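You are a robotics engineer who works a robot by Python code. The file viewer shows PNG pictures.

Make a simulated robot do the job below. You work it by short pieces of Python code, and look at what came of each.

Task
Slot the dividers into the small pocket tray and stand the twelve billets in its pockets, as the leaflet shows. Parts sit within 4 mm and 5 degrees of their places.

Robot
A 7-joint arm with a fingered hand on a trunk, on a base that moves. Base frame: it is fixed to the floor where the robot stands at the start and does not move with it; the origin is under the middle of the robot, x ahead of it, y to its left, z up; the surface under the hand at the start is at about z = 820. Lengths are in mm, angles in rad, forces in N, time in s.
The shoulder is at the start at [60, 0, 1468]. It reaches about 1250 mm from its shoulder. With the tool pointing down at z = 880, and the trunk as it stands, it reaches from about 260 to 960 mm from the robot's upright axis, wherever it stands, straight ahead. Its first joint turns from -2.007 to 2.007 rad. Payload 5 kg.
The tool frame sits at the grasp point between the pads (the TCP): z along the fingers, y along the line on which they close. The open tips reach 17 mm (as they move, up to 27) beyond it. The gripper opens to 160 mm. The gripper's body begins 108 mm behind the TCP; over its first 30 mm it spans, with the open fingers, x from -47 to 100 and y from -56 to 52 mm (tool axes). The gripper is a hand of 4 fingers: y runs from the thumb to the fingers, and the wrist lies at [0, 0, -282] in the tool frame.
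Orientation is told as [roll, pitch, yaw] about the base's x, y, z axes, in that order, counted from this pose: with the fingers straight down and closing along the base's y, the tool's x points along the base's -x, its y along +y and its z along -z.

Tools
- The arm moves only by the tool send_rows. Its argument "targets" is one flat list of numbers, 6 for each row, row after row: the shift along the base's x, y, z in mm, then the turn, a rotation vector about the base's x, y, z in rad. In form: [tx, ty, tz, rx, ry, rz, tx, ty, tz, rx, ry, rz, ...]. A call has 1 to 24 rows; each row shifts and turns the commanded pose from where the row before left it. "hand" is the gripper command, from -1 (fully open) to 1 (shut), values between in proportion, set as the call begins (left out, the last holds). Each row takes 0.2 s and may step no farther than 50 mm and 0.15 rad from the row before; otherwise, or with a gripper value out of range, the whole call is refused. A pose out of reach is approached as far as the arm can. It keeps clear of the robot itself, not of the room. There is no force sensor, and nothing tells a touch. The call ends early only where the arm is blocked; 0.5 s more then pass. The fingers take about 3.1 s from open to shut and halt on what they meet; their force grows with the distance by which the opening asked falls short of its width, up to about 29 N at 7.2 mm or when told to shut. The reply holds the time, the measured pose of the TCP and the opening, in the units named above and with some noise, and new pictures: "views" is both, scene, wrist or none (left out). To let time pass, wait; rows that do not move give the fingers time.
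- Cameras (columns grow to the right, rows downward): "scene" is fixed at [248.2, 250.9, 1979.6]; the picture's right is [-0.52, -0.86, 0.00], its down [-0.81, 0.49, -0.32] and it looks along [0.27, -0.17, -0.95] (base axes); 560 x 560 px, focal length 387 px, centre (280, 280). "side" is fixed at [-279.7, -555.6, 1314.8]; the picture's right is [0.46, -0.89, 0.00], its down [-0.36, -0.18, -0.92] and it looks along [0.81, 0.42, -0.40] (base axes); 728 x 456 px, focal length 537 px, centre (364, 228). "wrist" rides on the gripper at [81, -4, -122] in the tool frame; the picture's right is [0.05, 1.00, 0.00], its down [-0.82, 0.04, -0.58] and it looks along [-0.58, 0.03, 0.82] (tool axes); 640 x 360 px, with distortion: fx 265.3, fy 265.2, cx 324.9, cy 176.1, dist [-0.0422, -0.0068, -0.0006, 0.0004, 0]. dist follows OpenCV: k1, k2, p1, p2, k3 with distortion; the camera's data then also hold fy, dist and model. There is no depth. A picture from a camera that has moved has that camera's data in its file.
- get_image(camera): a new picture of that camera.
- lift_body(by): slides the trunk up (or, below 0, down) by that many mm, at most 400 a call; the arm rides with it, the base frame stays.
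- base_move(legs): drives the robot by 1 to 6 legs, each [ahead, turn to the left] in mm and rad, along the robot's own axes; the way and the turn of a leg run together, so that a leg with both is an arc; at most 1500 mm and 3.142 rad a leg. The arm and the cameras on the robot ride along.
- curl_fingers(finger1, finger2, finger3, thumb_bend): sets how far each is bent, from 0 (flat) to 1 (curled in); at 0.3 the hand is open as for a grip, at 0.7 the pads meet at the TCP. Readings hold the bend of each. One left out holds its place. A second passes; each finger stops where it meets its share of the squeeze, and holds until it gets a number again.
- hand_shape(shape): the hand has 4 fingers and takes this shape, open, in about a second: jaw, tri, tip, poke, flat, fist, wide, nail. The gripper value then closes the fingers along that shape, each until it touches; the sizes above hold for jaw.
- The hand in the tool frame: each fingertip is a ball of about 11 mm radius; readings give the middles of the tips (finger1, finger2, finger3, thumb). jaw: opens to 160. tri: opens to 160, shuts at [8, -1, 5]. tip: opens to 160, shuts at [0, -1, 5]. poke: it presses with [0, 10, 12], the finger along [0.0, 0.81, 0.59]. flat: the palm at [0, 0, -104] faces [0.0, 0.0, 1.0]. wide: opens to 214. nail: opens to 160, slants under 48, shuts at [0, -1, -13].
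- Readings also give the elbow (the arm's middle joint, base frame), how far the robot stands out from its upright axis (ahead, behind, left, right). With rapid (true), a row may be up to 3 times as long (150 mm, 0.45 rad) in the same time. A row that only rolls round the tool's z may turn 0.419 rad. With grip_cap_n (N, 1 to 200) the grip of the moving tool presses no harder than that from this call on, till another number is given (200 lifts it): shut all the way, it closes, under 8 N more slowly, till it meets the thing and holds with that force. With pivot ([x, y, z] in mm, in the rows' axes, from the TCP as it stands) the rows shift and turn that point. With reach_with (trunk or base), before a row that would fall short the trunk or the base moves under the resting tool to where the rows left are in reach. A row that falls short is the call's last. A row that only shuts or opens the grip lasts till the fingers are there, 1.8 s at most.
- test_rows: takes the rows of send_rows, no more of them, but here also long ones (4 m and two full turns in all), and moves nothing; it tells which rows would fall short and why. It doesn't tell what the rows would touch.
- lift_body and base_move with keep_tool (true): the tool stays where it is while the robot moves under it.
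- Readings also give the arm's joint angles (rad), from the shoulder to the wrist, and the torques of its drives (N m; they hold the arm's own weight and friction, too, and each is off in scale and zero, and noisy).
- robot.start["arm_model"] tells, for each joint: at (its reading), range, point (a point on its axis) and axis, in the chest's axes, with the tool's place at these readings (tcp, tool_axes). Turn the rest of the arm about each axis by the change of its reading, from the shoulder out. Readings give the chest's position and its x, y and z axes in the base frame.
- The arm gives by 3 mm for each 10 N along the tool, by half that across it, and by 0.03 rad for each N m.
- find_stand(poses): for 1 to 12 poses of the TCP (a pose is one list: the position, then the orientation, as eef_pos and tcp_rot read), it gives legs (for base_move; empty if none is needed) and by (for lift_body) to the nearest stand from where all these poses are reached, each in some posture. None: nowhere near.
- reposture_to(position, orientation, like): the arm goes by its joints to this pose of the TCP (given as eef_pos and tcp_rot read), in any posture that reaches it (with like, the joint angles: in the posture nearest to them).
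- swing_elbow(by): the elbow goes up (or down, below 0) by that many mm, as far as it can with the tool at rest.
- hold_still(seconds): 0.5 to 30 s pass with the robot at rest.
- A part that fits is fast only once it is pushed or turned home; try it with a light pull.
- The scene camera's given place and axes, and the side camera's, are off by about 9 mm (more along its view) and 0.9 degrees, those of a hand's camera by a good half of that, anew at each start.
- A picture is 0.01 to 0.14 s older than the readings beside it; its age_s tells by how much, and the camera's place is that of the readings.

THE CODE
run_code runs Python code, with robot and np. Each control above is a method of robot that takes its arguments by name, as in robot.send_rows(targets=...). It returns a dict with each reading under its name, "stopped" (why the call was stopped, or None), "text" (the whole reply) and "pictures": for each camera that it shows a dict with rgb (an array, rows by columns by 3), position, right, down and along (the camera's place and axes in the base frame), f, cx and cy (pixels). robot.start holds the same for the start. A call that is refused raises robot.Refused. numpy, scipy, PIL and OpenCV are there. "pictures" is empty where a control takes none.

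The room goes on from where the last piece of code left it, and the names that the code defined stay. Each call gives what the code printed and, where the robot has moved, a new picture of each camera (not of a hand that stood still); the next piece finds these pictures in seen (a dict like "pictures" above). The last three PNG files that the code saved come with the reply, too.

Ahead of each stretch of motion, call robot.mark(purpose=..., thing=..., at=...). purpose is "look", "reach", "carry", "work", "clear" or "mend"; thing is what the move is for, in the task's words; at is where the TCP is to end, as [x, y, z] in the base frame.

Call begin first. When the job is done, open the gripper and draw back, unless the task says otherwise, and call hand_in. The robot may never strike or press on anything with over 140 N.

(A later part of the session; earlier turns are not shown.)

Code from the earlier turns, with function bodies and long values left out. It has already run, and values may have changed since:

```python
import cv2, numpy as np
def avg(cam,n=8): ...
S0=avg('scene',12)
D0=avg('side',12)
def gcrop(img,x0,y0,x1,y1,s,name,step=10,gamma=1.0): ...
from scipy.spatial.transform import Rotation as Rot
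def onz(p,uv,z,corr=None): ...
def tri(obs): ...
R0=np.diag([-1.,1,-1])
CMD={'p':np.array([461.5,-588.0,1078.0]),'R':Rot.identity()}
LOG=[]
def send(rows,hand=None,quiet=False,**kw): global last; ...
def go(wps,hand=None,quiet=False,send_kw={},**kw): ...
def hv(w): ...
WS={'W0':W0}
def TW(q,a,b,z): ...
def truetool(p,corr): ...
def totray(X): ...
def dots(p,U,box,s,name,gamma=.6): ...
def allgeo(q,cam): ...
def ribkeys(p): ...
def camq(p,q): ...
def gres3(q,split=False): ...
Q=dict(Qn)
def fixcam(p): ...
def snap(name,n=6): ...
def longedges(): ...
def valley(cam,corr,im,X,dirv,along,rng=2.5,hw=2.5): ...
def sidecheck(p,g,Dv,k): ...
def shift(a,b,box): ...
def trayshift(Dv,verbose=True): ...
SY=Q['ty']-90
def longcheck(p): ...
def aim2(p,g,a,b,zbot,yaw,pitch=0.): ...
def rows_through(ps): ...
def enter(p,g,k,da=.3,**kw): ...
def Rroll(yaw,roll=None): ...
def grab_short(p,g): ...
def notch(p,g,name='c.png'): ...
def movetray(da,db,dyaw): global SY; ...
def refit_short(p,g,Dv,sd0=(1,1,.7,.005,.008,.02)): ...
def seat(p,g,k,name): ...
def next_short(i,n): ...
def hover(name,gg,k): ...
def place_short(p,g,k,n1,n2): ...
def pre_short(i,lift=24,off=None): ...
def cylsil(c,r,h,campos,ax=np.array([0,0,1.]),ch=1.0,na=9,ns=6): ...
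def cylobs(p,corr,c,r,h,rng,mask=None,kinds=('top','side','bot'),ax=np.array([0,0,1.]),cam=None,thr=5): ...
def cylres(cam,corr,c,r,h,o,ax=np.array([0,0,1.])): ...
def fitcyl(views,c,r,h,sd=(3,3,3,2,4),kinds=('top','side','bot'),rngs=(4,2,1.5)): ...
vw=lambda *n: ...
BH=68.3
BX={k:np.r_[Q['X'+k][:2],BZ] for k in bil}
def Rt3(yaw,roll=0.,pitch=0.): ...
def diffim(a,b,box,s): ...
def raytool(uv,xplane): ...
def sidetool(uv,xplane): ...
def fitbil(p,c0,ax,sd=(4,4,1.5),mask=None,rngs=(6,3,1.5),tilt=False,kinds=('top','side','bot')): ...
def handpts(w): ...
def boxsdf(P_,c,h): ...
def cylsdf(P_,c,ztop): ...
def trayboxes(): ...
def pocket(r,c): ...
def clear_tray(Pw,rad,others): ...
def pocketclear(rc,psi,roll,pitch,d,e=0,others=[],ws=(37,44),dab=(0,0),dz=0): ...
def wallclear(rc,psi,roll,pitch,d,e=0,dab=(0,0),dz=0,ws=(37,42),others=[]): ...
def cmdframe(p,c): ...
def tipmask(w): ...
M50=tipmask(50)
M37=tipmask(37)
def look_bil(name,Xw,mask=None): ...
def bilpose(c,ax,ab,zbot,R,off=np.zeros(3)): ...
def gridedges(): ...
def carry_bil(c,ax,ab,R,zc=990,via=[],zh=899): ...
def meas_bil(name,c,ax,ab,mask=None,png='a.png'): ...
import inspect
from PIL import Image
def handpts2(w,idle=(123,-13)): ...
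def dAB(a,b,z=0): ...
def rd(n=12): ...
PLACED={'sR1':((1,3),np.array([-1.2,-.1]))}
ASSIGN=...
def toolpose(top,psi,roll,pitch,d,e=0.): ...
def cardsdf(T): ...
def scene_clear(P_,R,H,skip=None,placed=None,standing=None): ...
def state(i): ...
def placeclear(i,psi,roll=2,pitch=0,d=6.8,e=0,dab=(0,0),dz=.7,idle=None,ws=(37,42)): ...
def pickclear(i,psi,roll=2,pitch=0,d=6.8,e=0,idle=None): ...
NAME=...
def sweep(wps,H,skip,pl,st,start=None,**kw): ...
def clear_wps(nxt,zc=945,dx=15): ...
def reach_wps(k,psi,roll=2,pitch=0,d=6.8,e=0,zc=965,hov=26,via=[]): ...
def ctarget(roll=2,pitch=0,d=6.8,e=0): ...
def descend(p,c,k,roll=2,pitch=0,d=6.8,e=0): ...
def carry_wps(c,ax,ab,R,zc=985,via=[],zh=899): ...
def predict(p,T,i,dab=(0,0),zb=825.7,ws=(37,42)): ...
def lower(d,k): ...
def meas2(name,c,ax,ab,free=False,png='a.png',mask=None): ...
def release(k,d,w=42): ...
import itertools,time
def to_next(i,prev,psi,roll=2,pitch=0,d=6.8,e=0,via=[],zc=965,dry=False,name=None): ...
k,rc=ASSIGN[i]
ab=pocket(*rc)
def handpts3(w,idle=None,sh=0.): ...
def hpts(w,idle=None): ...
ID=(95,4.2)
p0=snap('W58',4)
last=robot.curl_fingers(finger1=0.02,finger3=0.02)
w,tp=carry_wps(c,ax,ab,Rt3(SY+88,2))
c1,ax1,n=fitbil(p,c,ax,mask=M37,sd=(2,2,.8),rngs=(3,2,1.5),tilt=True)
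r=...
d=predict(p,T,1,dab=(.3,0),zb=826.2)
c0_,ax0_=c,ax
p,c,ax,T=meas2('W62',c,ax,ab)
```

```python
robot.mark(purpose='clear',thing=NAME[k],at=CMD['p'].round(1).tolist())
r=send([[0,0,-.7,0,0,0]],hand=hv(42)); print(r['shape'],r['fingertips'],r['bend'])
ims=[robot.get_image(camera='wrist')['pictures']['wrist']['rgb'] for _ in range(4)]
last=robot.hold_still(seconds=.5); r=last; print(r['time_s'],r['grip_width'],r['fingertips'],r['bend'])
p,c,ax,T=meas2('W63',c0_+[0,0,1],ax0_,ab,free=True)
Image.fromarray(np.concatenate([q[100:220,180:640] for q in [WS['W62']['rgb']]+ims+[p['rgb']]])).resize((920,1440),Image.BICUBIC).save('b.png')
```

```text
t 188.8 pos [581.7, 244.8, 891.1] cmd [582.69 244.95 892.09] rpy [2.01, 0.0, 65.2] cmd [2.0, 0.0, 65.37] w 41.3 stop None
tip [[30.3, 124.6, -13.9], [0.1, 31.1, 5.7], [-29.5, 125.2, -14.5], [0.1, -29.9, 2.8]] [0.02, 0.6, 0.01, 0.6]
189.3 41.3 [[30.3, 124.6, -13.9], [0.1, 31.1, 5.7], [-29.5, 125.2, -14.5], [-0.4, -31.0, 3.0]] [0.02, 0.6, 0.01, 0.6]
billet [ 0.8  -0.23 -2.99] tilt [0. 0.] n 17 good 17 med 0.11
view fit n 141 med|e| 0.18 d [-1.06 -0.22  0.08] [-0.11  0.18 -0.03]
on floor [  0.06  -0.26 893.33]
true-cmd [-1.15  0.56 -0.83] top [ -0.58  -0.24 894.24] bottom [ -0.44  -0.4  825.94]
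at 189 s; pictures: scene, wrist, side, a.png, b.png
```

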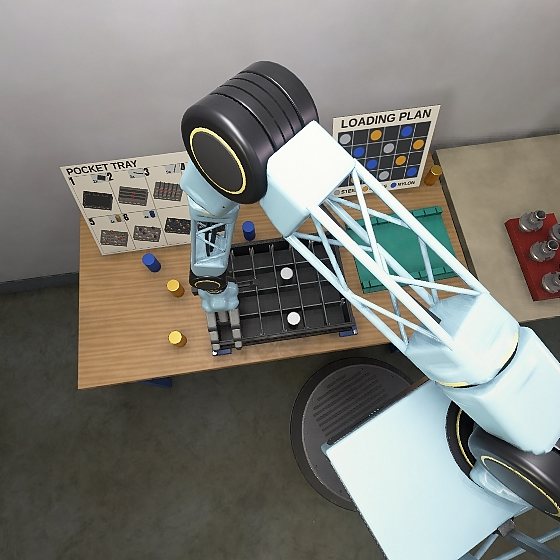

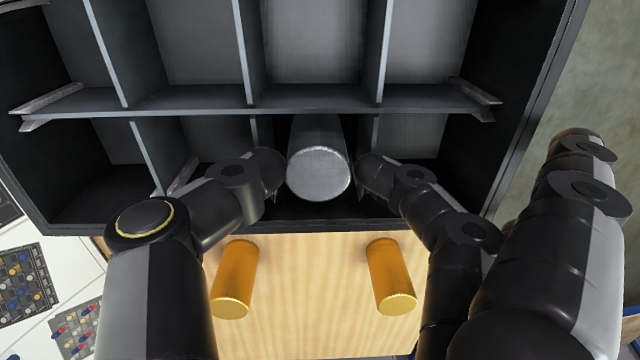

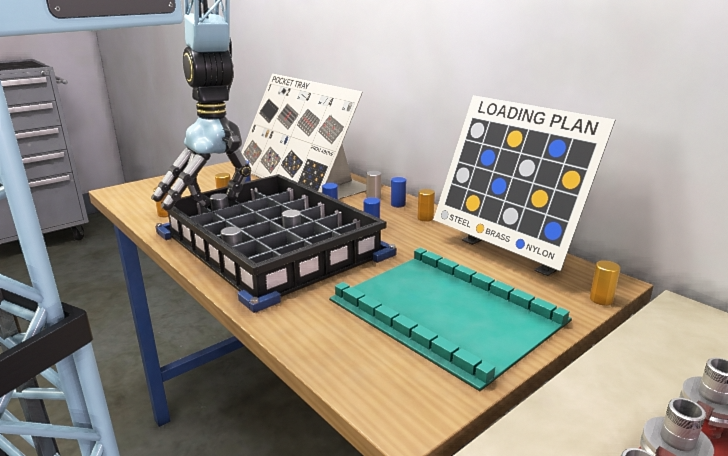

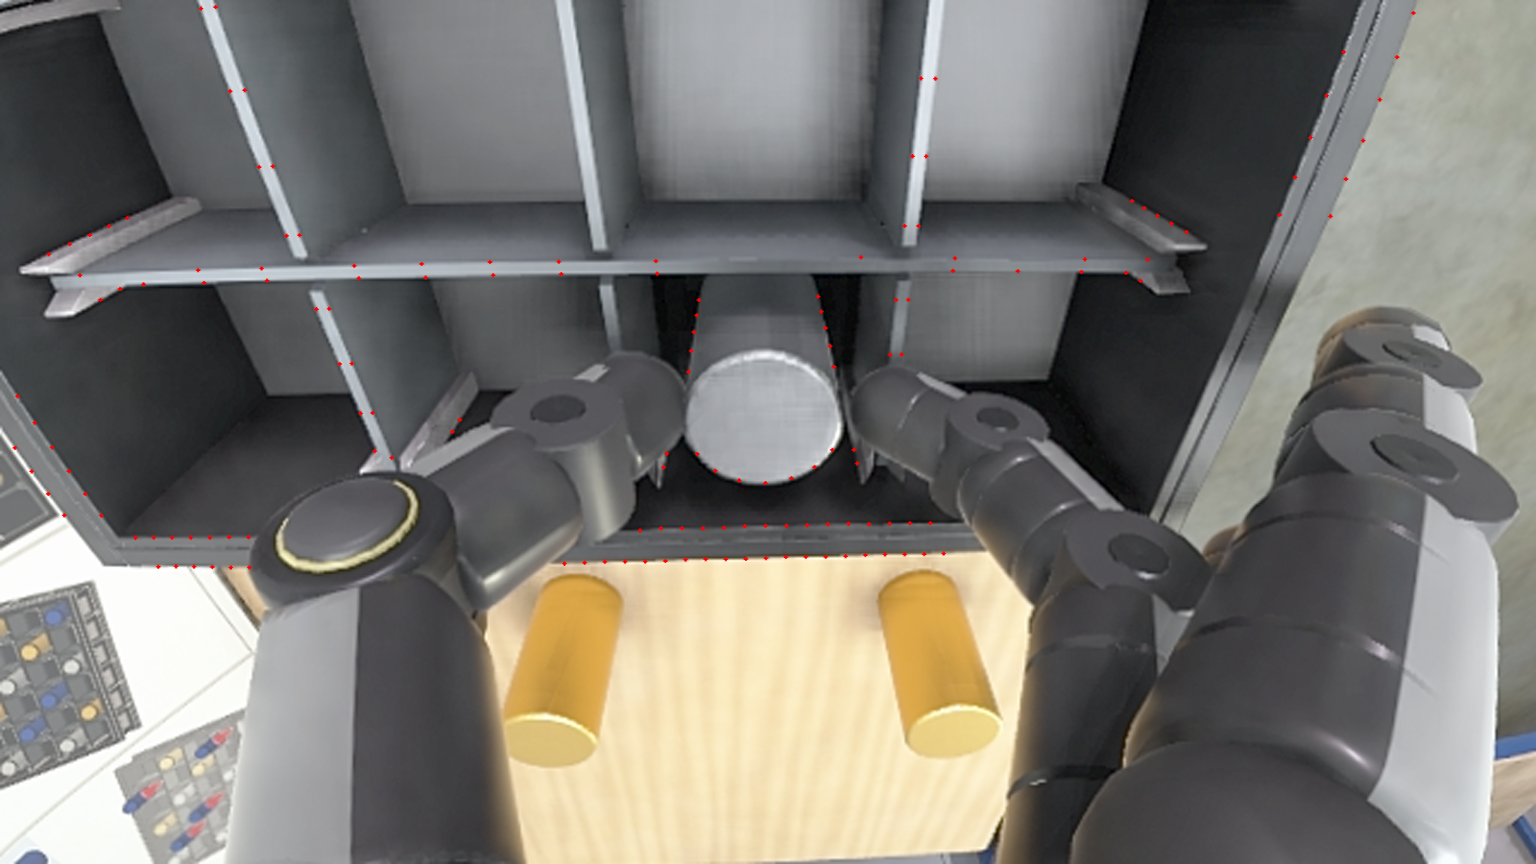

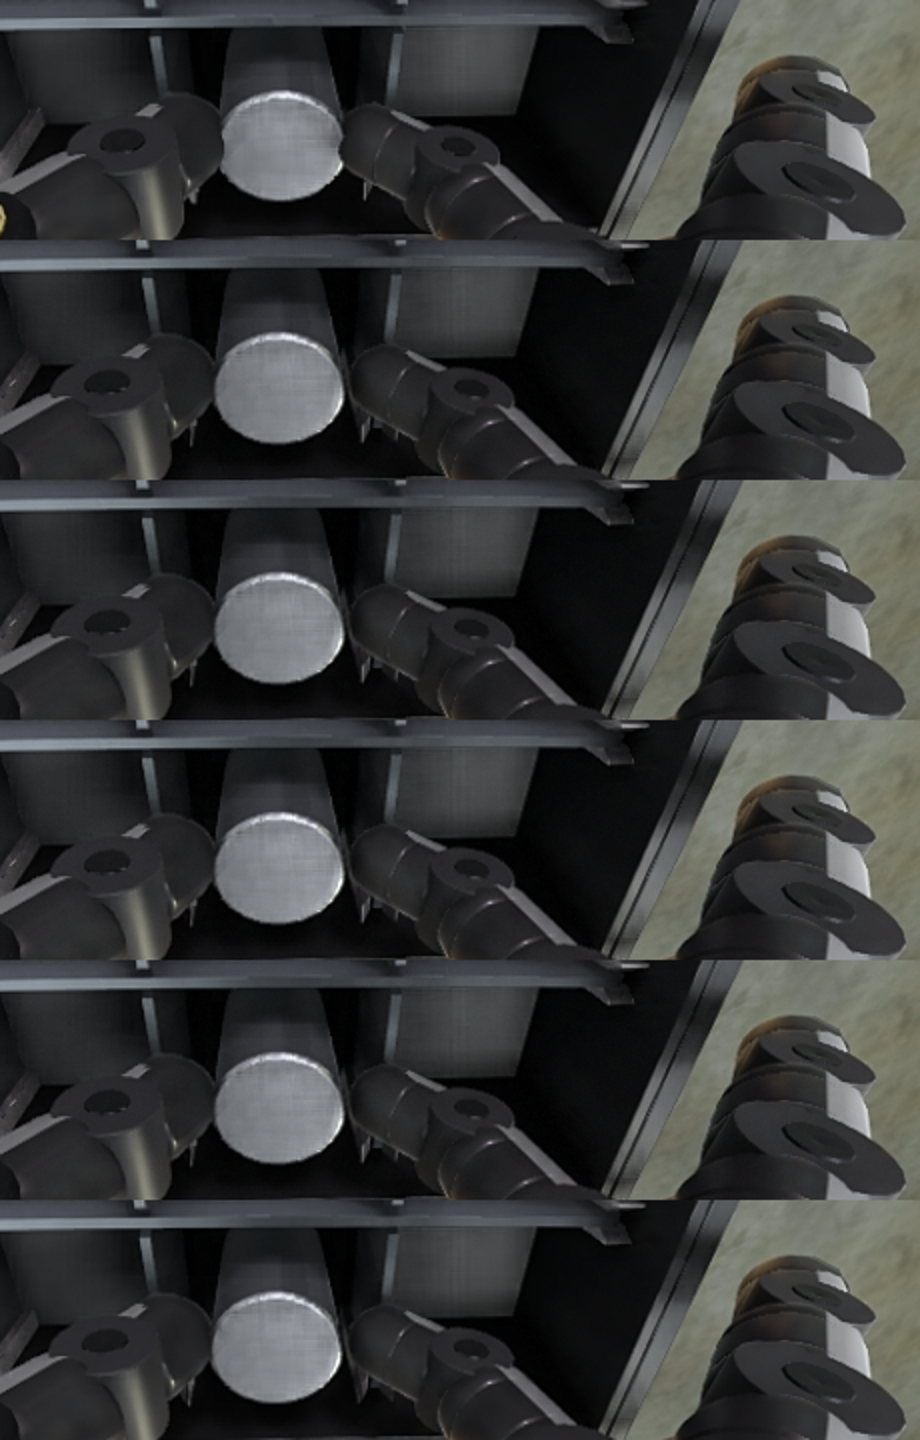

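```python
PLACED['sL']=((2,0),np.array([-.2,-.3]))
i=2; res=[]
for psi,pitch,roll,e,d in itertools.product(range(40,54,2),(-10,-15,-20,-25),(1,2,3,4),(3,4,5,6,7),(6,)):
    w0=2*np.sqrt(30.1**2-e**2)-22.6
    a=placeclear(i,psi,roll,pitch,d,e,(-.5,-.5),1.2,ws=(round(w0-4),round(w0+2)))
    res.append((min(a[0],a[1]+2.,a[2],a[3]),psi,roll,pitch,e,a.round(1).tolist()))
res.sort(reverse=True)
for e in(3,4,5,6,7):
    for r_ in [x for x in res if x[4]==e][:4]: print('  ',np.round(r_[0],1),r_[1:])
for pitch in(-15,-20,-25):
    print(pitch,[(psi,)+tuple(int(v) for v in np.minimum(pickclear(2,psi,2,pitch,6,5),pickclear(2,psi,2,pitch,6,5,idle=ID))[2:]) for psi in range(70,150,10)])
```

```text
0.6 (46, 4, -25, 3, [0.6, -1.3, 24.1, 88.7])
   0.5 (46, 4, -20, 3, [0.5, -1.3, 27.8, 88.9])
   0.1 (46, 3, -20, 3, [0.1, -0.8, 27.8, 89.2])
   -0.0 (46, 4, -15, 3, [-0.0, -1.3, 31.3, 89.1])
   1.1 (46, 4, -20, 4, [1.2, -0.9, 27.0, 89.5])
   0.8 (46, 3, -20, 4, [0.8, -0.5, 26.9, 89.8])
   0.7 (46, 4, -15, 4, [0.7, -0.9, 30.4, 89.7])
   0.6 (44, 4, -25, 4, [0.6, -0.4, 26.4, 90.0])
   1.5 (46, 4, -20, 5, [1.7, -0.5, 26.1, 90.1])
   1.3 (46, 3, -20, 5, [1.3, -0.5, 26.0, 90.4])
   1.3 (44, 4, -25, 5, [1.3, -0.0, 25.6, 90.6])
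   0.9 (46, 2, -20, 5, [0.9, -0.8, 25.9, 90.6])
   1.5 (44, 4, -25, 6, [1.5, -0.3, 24.8, 91.6])
   1.5 (48, 2, -10, 6, [1.6, -0.5, 27.5, 91.4])
   1.3 (46, 2, -15, 6, [1.3, -0.7, 28.1, 91.8])
   1.3 (48, 4, -15, 6, [1.3, -0.7, 25.3, 90.7])
   1.5 (48, 2, -10, 7, [1.5, -0.5, 26.7, 92.0])
   1.5 (46, 1, -15, 7, [1.5, -0.2, 27.0, 92.7])
   1.4 (46, 2, -10, 7, [1.4, -0.5, 30.4, 92.7])
   1.3 (46, 2, -15, 7, [2.0, -0.7, 27.2, 92.4])
-15 [(70, -3, -2), (80, -2, 1), (90, 14, 16), (100, 12, 17), (110, 15, 15), (120, 27, 2), (130, 22, -8), (140, 11, -17)]
-20 [(70, -6, -3), (80, -4, 1), (90, 14, 17), (100, 14, 16), (110, 18, 6), (120, 28, -9), (130, 20, -24), (140, 8, -36)]
-25 [(70, -9, -4), (80, -5, 3), (90, 14, 19), (100, 16, 15), (110, 21, -1), (120, 28, -22), (130, 17, -40), (140, 6, -55)]
at 189 s; pictures: none, as the robot has not moved
```

```python
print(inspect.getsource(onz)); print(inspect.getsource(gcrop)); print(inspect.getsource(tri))
gcrop(S0,(0,250,100,320),10,'a.png')
gcrop(S0,(190,130,290,250),10,'b.png')
gcrop(D0,(300,70,420,220),8,'c.png')
```

```text
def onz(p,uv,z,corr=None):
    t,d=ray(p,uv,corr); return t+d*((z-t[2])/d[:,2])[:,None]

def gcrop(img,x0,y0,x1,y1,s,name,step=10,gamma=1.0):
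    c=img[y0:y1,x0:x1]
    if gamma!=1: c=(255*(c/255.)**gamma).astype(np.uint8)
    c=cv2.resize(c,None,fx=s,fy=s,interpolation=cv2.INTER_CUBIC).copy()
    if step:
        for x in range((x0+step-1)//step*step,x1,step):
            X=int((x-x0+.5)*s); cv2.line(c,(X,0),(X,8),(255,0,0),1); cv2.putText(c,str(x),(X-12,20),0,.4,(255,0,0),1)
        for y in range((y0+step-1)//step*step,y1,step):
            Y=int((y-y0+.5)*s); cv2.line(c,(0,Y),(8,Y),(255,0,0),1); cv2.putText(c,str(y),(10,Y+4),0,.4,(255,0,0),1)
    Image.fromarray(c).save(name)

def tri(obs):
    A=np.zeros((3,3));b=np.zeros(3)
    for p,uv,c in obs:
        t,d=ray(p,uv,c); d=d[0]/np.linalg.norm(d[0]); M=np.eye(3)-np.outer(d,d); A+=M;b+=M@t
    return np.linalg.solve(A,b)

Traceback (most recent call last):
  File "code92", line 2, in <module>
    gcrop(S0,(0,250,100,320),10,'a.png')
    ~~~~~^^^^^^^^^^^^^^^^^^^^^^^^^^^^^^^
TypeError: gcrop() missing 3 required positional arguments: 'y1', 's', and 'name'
at 189 s; pictures: none, as the robot has not moved
```

```python
gcrop(S0['rgb'],0,230,100,320,10,'a.png')
gcrop(S0['rgb'],190,130,290,250,10,'b.png')
Dn=avg('side',6); gcrop(Dn['rgb'],300,70,420,220,8,'c.png')
```

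```text
at 189 s; pictures: a.png, b.png, c.png
```

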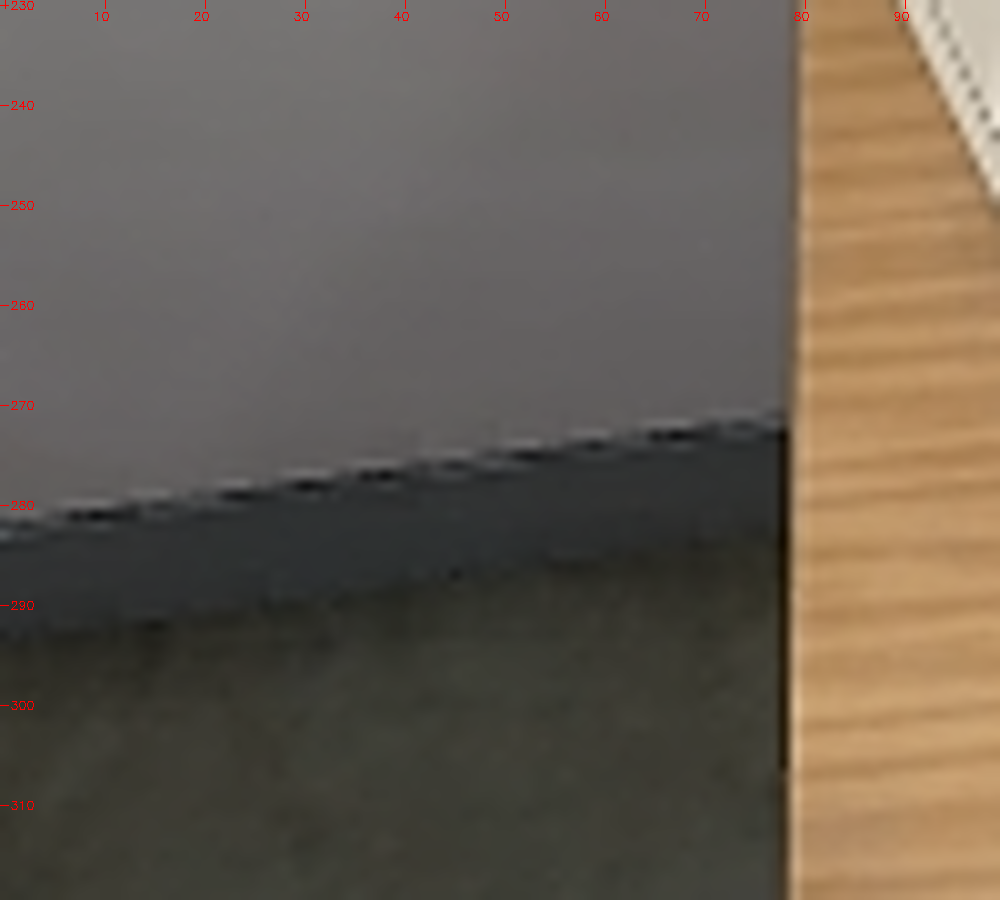

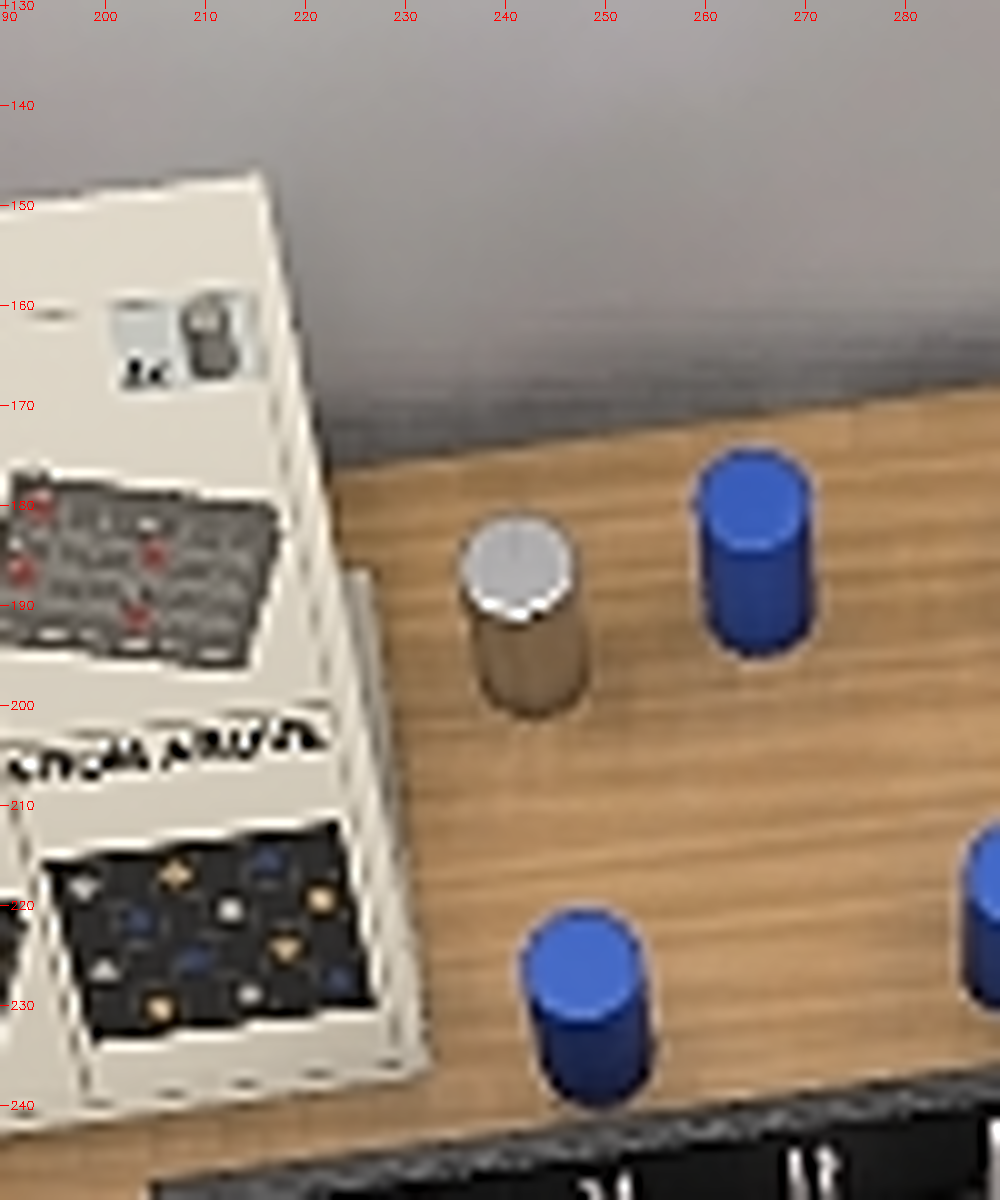

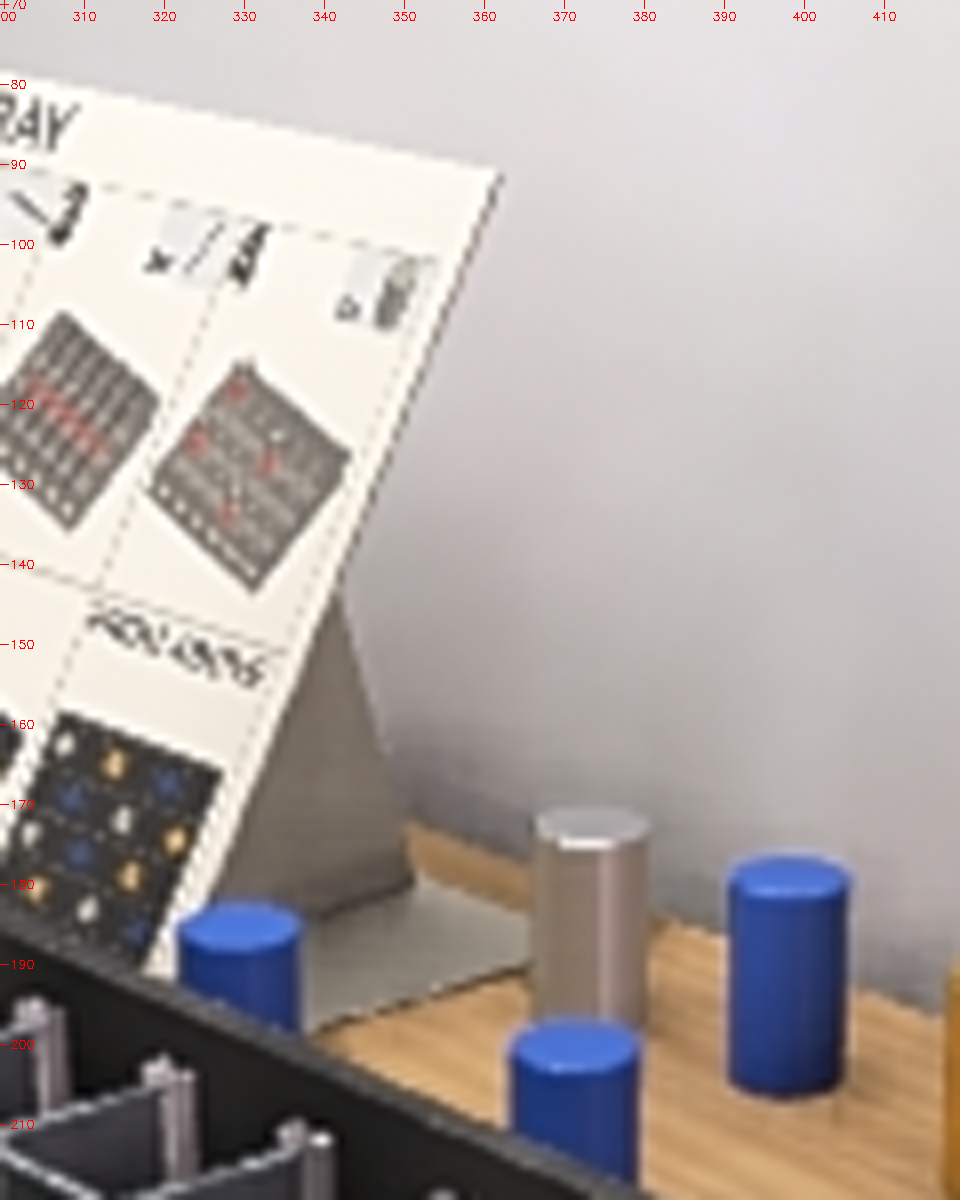

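```python
print('wall foot',totray(onz(S0,[[2,293.5],[77,283.3]],0,Q['cS'])).round(0))
print('table edge',totray(onz(S0,[[224,176.3],[289,167.8]],821,Q['cS'])).round(0))
print('card top',totray(tri([(S0,[[215.7,146.8]],Q['cS']),(D0,[[362,91]],Q['cD'])])).round(0),'bottom',totray(onz(S0,[[232.3,236.5],[226.4,186.3]],823,Q['cS'])).round(0))
k,rc=ASSIGN[2]; ab=pocket(*rc); pl,st=state(2)
for psi in(85,90,95,100):
    P_,R=toolpose(BX[k],psi,3,-20,6,5); M=R.as_matrix()@R0; H=hpts(50,None); T=totray(H[:,:3]@M.T+P_); cl=cardsdf(T)-H[:,3]; j=np.argsort(cl)[:2]
    print(psi,cl[j].round(0),H[j].round(0).tolist(),'wrist',totray(P_+M@[0,0,-282]).round(0),'card side only',(115-T[:,0]-H[:,3]).min().round(0))
```

```text
wall foot [[1417.  454.    0.]
 [1024.  453.    0.]]
table edge [[ 122.  441.  821.]
 [-105.  442.  821.]]
card top [[ 117.  354. 1088.]] bottom [[118. 209. 823.]
 [118. 399. 823.]]
85 [21. 23.] [[0.0, -66.0, -56.0, 16.0], [0.0, -66.0, -56.0, 14.0]] wrist [[ -40.  355. 1152.]] card side only 14.0
90 [19. 21.] [[0.0, -66.0, -56.0, 16.0], [0.0, -66.0, -56.0, 14.0]] wrist [[ -39.  364. 1152.]] card side only 25.0
95 [17. 19.] [[0.0, -66.0, -56.0, 16.0], [0.0, -66.0, -56.0, 14.0]] wrist [[ -37.  373. 1152.]] card side only 35.0
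100 [16. 18.] [[0.0, -66.0, -56.0, 16.0], [0.0, -66.0, -56.0, 14.0]] wrist [[ -34.  382. 1152.]] card side only 37.0
at 189 s; pictures: none, as the robot has not moved
```

```python
G=dict(roll=3,pitch=-20,d=6,e=5)
Rv=Rt3(SY+92,3,-20)
out=to_next(2,'sL',92,via=[(TW(Q,55,170,965),Rv,60)],zc=955,**G)
if out: p,c=out
```

```text
pick [68.7 82.7 17.2 18.2] [68.7 82.7 17.2 18.2] sweep (array([41.53, 54.16, 15.4 , 18.23]), 13) every row is in reach
fingertips at the last pose, as now bent (base frame): [[770.0, 17.0, 923.0], [869.0, 19.0, 909.0], [789.0, 69.0, 944.0], [927.0, -3.0, 909.0]]
t 193.8 pos [898.1, 7.0, 912.7] cmd [898.53   6.39 913.86] rpy [3.04, -20.05, 69.33] cmd [3.0, -20.0, 69.37] w 50.0 stop None
[[30.3, 124.6, -13.9], [0.0, 35.7, 6.1], [-29.5, 125.2, -14.5], [-1.0, -36.7, 4.8]] [0.02, 0.58, 0.01, 0.58]
model [ 2.52 -1.01 24.52]
billet [ 1.96 -1.34 24.6 ] tilt [ 0. -0.] n 25 good 24 med 0.15
24 0.6630258735401205
at 194 s; pictures: scene, wrist, side, a.png
```

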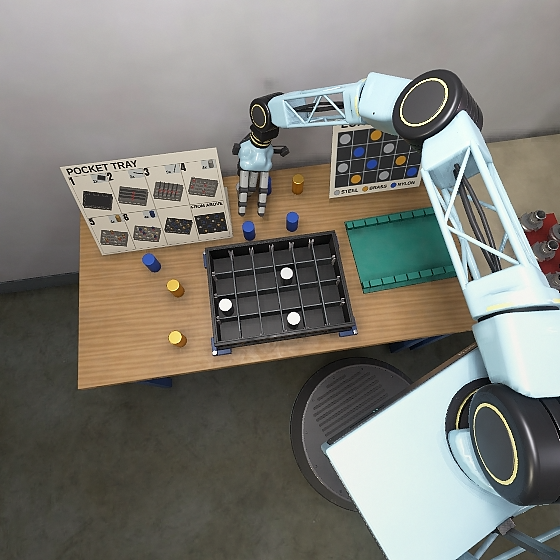

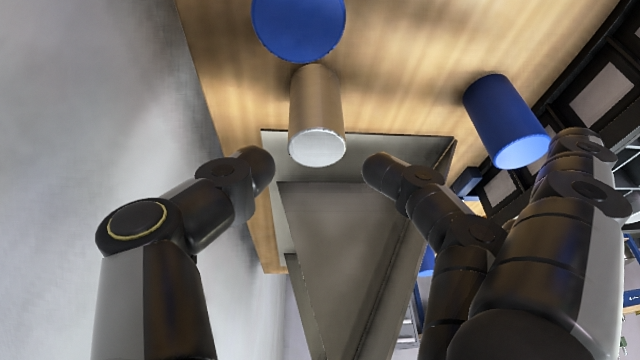

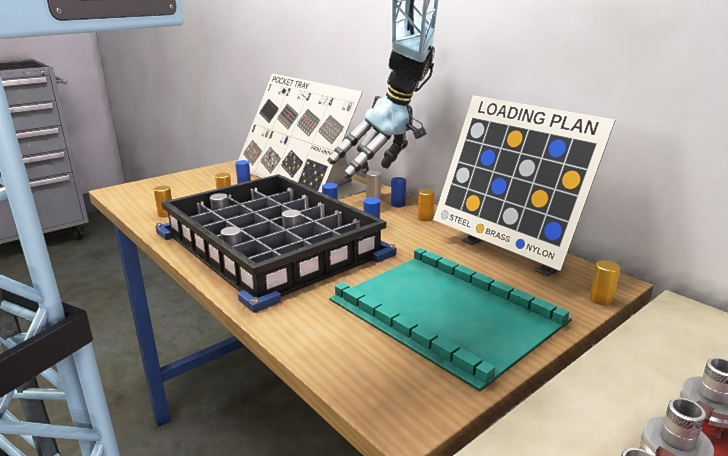

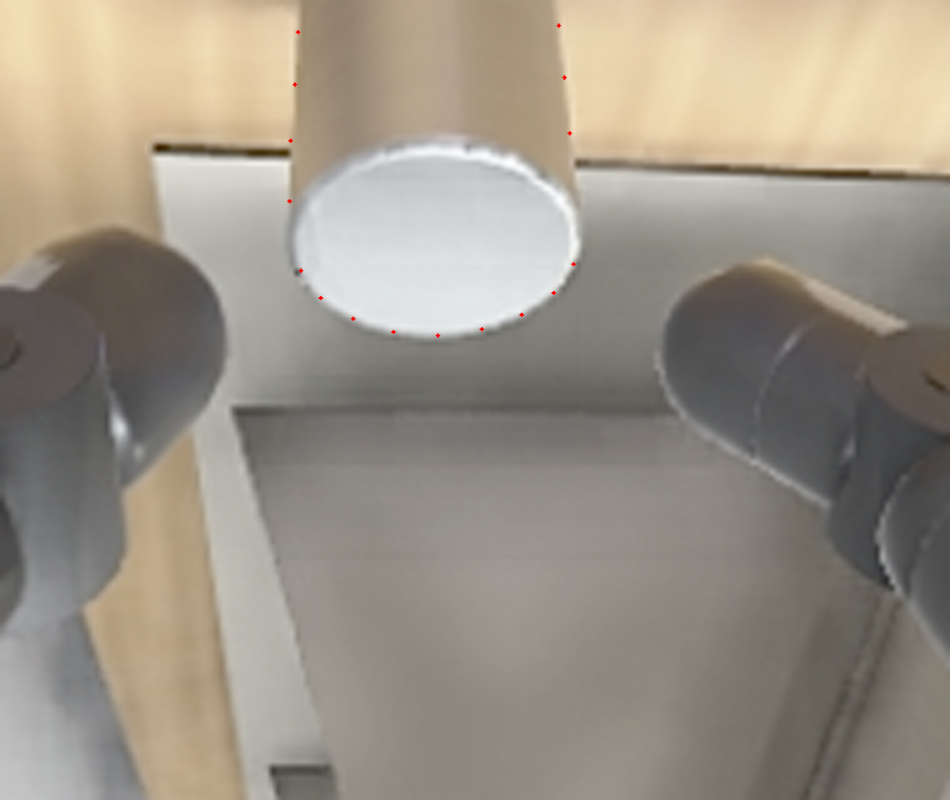

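```python
print('elbow',totray(last['elbow']).round(0),last['joint angles'])
def grab(p,c,k,up=True,**G):
    global last
    ct,ax=descend(p,c,k,**G)
    p=snap('G'+k,4); c,ax_,n=fitbil(p,ct,ax,mask=M50,sd=(2,2,.8),rngs=(3,2,1.5)); print('target',ct)
    err=c-ct
    if np.linalg.norm(err[:2])>3.5 or n<10: print('NOT CLOSED'); return p,c,ax
    M=CMD['R'].as_matrix()@R0; d=M@err if np.linalg.norm(err)>1.2 else np.zeros(3)
    if d.any(): print('trim',d); send([np.r_[d,0,0,0]],quiet=True); c=ct
    r=send([[0]*6],hand=1)
    if up:
        last=robot.curl_fingers(finger1=0.02,finger3=0.02); LOG.append((dict(CMD),last))
    print(last['bend'],last['fingertips'])
    p=snap('C'+k,4); c,ax,n=fitbil(p,c,ax,mask=M37,sd=(2,2,.8),rngs=(3,2,1.5),tilt=True); dots(p,p['UB'],(230,100,420,260),5,'a.png')
    return p,c,ax
p,c,ax=grab(p,c,k,**G)
```

```text
elbow [[-285.   75. 1440.]] [0.485, 1.562, 0.796, 1.059, -0.688, 0.756, -2.665]
t 194.9 pos [899.3, 6.3, 887.3] cmd [899.34   5.96 888.7 ] rpy [3.04, -20.05, 69.33] cmd [3.0, -20.0, 69.37] w 50.0 stop None
billet [-6.91  0.77  1.06] tilt [ 0. -0.] n 23 good 22 med 0.12
target [-6.75  0.81  1.08]
t 197.4 pos [899.6, 6.5, 887.1] cmd [899.34   5.96 888.7 ] rpy [3.15, -20.0, 69.27] cmd [3.0, -20.0, 69.37] w 32.2 stop None
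[0.02, 0.63, 0.04, 0.63] [[29.2, 123.6, -13.7], [-0.3, 25.4, 5.3], [-29.5, 121.8, -13.2], [0.5, -26.0, 2.8]]
billet [-7.08  1.42  0.93] tilt [0.39 0.16] n 21 good 20 med 0.15
at 199 s; pictures: scene, wrist, side, a.png
```

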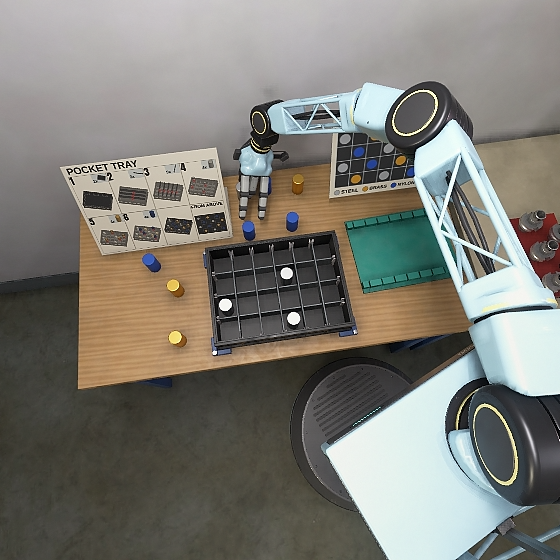

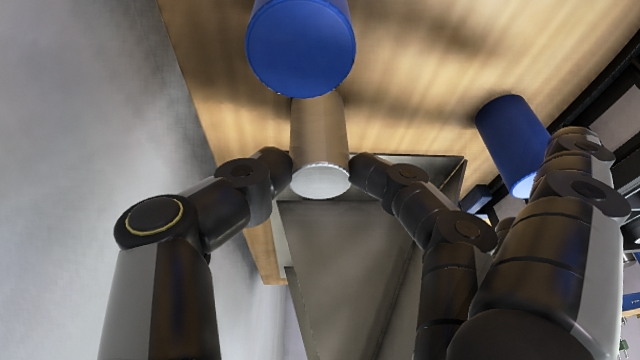

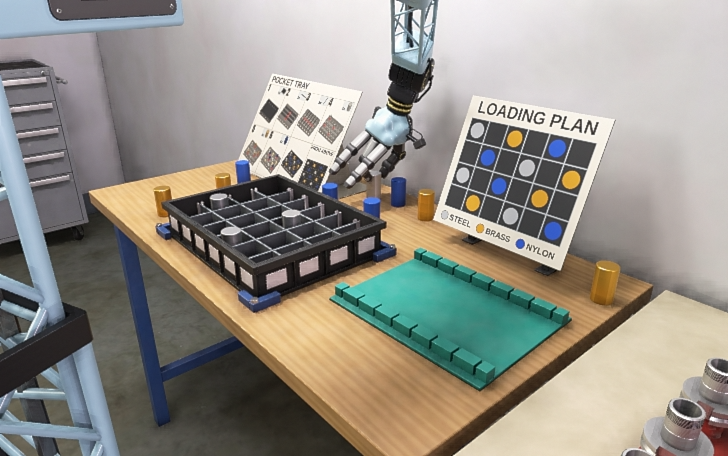

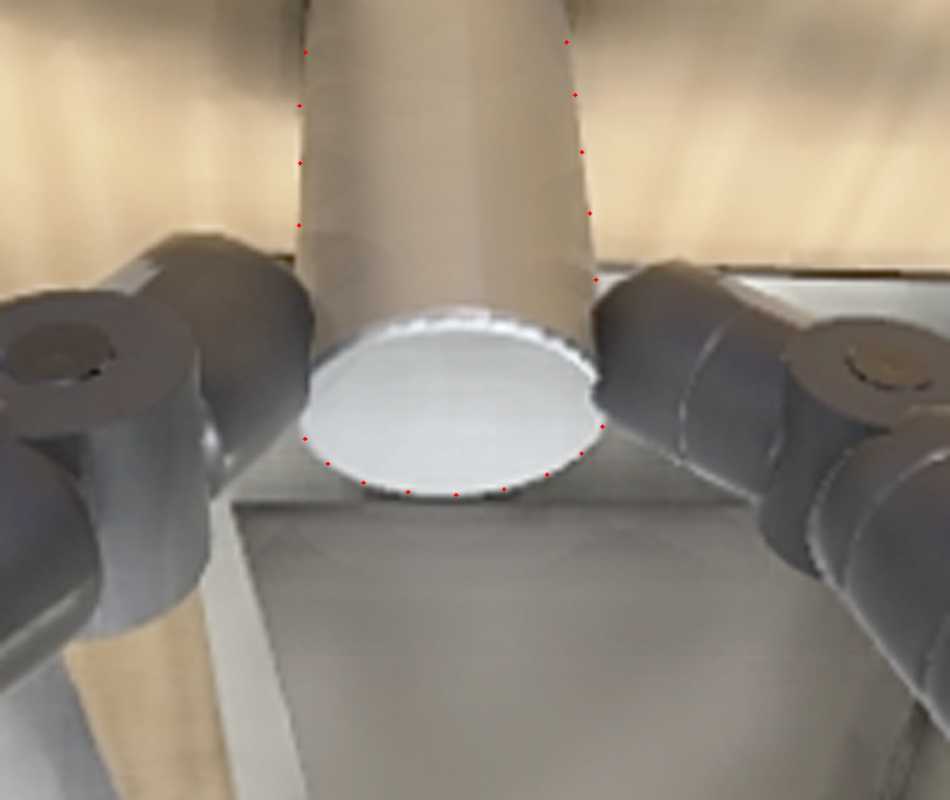

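```python
Rp=Rt3(SY+46,3,-20); pl,st=state(2)
w,tp=carry_wps(c,ax,ab+[-1,-1],Rp,via=[(TW(Q,65,190,985),Rt3(SY+85,3,-20),70)],zh=901)
print(sweep(w,hpts(37),k,pl,st))
robot.mark(purpose='carry',thing=NAME[k],at=tp.round(1).tolist())
r=go([(CMD['p']+[0,0,16],CMD['R'])],acc=6); print(r['shape'],r['bend'],r['fingertips'])
p=snap('W64',4); c1,ax1,n=fitbil(p,c,ax,mask=M37,sd=(2,2,.8),rngs=(3,2,1.5),tilt=True); dots(p,p['UB'],(230,60,420,220),5,'b.png')
if np.linalg.norm(c1-c)<1.5 and n>12 and np.degrees(np.arccos(ax1@ax))<2.5:
    r=go(w,acc=9,vmax=34); print(r['shape'],r['fingertips'],r['bend'])
    p,c,ax,T=meas_bil('W65',c1,ax1,ab)
```

```text
(array([55.87, 71.15, 21.39, 22.39]), 14)
t 200.4 pos [898.0, 6.0, 903.6] cmd [899.34   5.96 904.7 ] rpy [3.15, -20.0, 69.27] cmd [3.0, -20.0, 69.37] w 138.7 stop None
fingers [0.02, 0.63, 0.04, 0.63] [[29.2, 123.6, -13.7], [-0.3, 25.4, 5.3], [-29.5, 121.8, -13.2], [0.5, -26.0, 2.8]]
billet [-6.86  1.26  0.83] tilt [0.06 0.62] n 26 good 25 med 0.1
t 204.0 pos [703.1, 186.9, 967.8] cmd [700.58 187.01 969.18] rpy [3.15, -20.0, 23.32] cmd [3.0, -20.0, 23.37] w 138.3 stop None
fingers [[29.2, 123.6, -13.7], [-0.3, 25.4, 5.3], [-29.5, 121.8, -13.2], [0.5, -26.0, 2.8]] [0.02, 0.63, 0.04, 0.63]
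billet [-6.69  1.49  0.96] tilt [0.   0.84] n 26 good 26 med 0.16
view fit n 137 med|e| 0.09 d [0.97 0.19 1.36] [-0.03 -0.08  0.04]
true-cmd [ 2.72  1.19 -1.03] top [ -0.02  -0.14 969.6 ] bottom [ -1.64  -1.34 901.33]
at 204 s; pictures: scene, wrist, side, b.png, a.png
```

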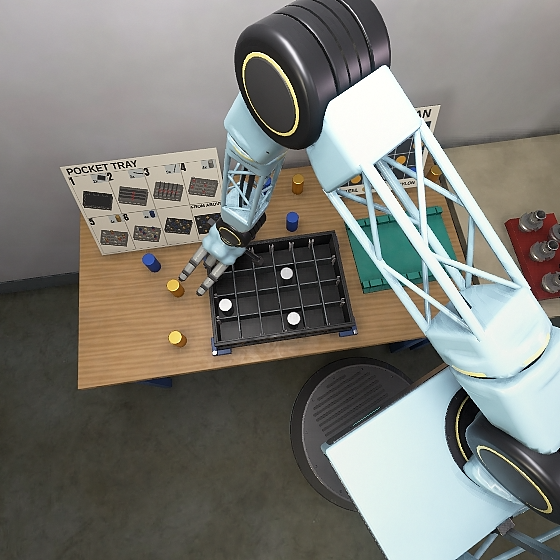

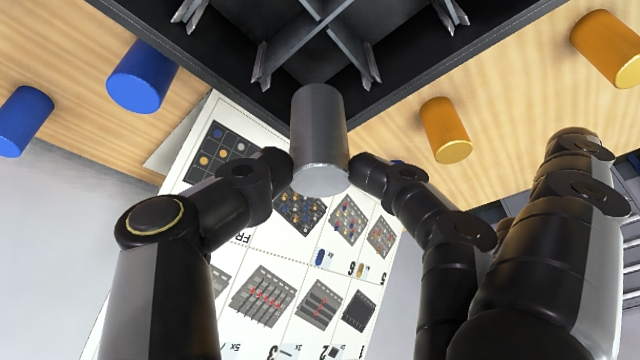

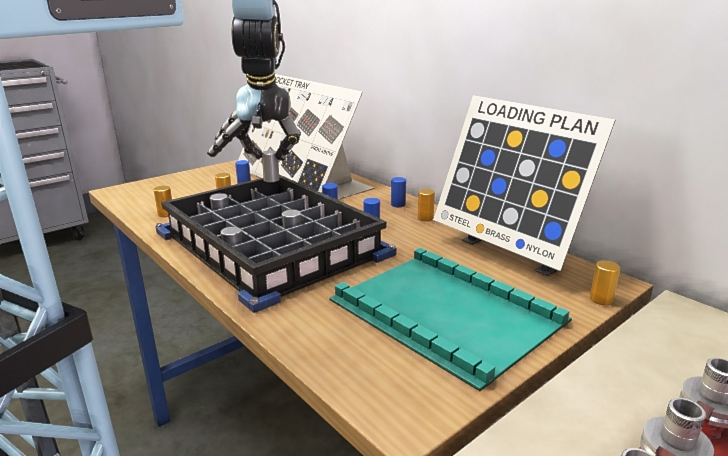

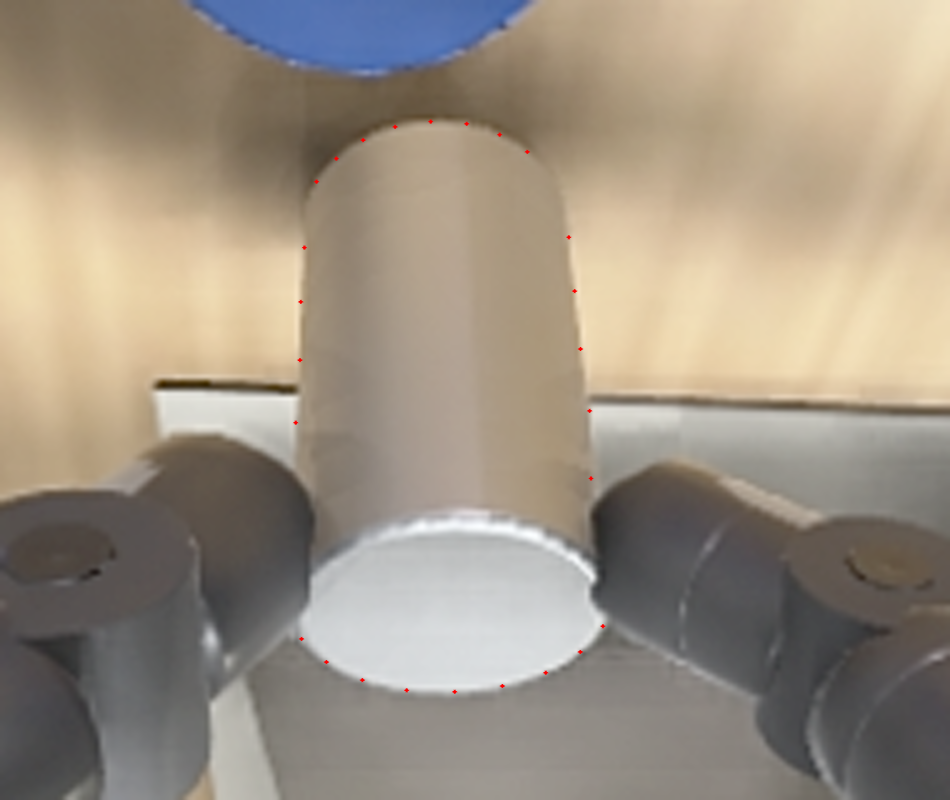

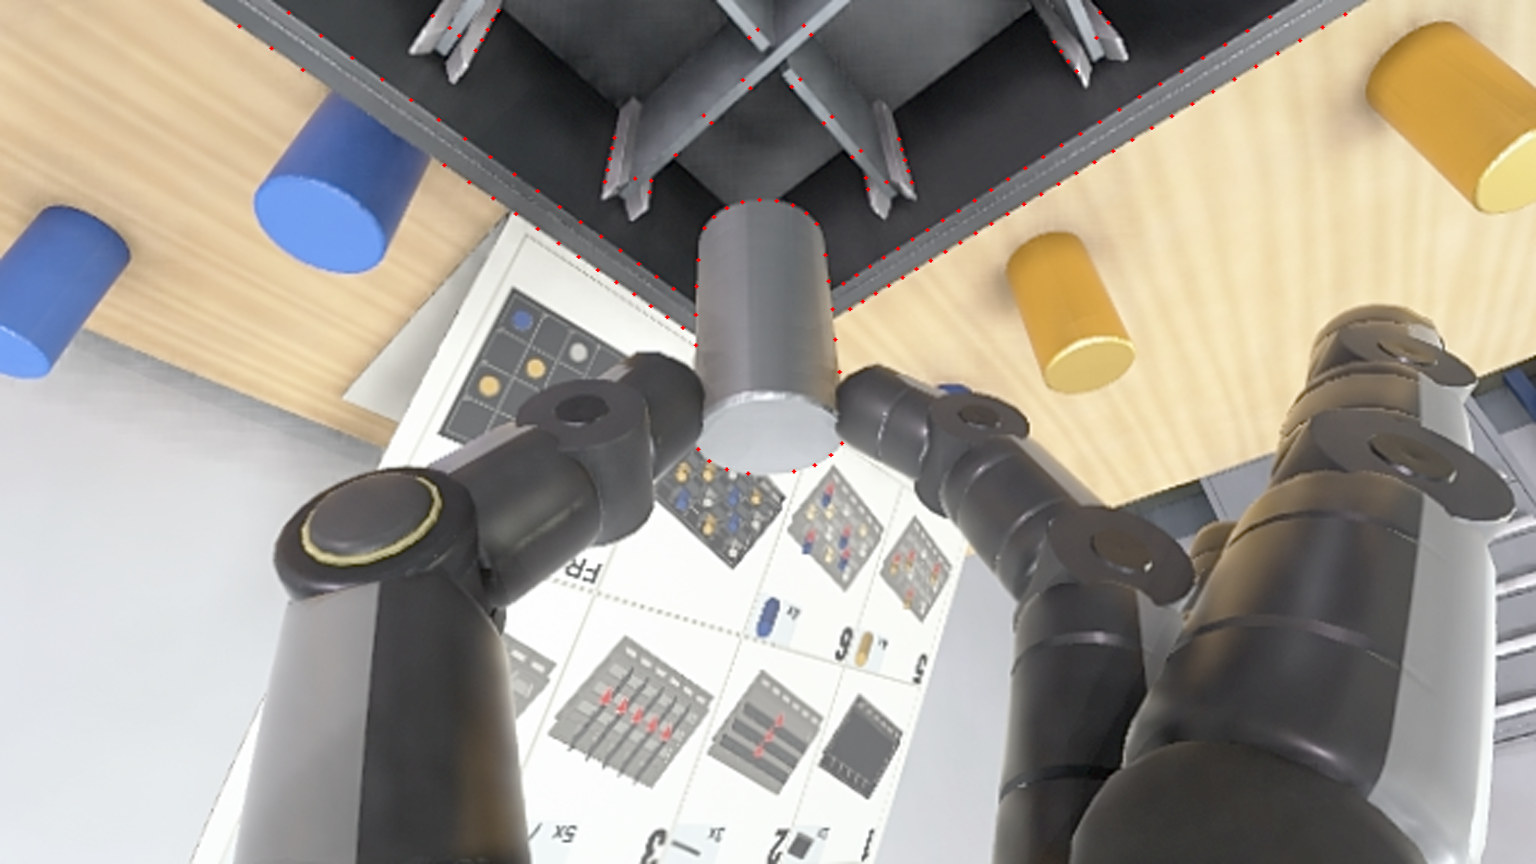

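```python
def aim(p,c,ax,ab,zb,R):
    """commanded TCP that puts the billet's lower part over ab, bottom at zb, with the tool at R"""
    Pt,Rt=truetool(p,p['corr']); dR=(R*CMD['R'].inv()).as_matrix(); Rn=dR@Rt
    X=Pt+Rn@(c-ax*BH*.7); Xb=Pt+Rn@(c-ax*BH); tgt=TW(Q,*ab,zb)
    d=np.r_[(tgt-X)[:2],zb-Xb[2]]; return CMD['p']+d,Pt+d,Rn
def clr(Pt,Rn,i,ws=(32,38)):
    pl,st=state(i); return [scene_clear(Pt,Rot.from_matrix(Rn@R0),hpts(w),ASSIGN[i][0],pl,st).round(1).tolist() for w in ws]
Rp=Rt3(SY+46,3,-22.2)
tp,Pt,Rn=aim(p,c,ax,ab+[-.5,-.5],826.2,Rp); print(clr(Pt,Rn,2),totray([Pt+Rn@c,Pt+Rn@(c-ax*BH)])-np.r_[ab,0])
robot.mark(purpose='carry',thing=NAME[k],at=tp.round(1).tolist())
t1=tp+[0,0,24]; mid=t1.copy(); mid[2]=CMD['p'][2]-22
go([(mid,Rp,12),(t1,Rp)],acc=7,vmax=20)
p,c,ax,T=meas_bil('W66',c,ax,ab)
```

```text
[[0.4, 1.4, 24.7, 92.5], [0.4, -0.3, 24.7, 90.3]] [[ -0.69  -0.93 894.5 ]
 [ -0.42  -0.32 826.2 ]]
t 205.4 pos [698.9, 186.6, 916.9] cmd [699.65 186.73 917.82] rpy [3.04, -22.06, 23.26] cmd [3.0, -22.2, 23.37] w 138.3 stop None
billet [-6.04  1.15  0.39] tilt [-0.58 -0.7 ] n 25 good 23 med 0.21
view fit n 133 med|e| 0.19 d [-0.18  1.56  0.4 ] [-0.03 -0.1   0.  ]
true-cmd [ 1.16 -0.31 -0.54] top [ -3.5   -2.09 919.24] bottom [ -2.43  -1.37 850.95]
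at 205 s; pictures: scene, wrist, side, a.png
```

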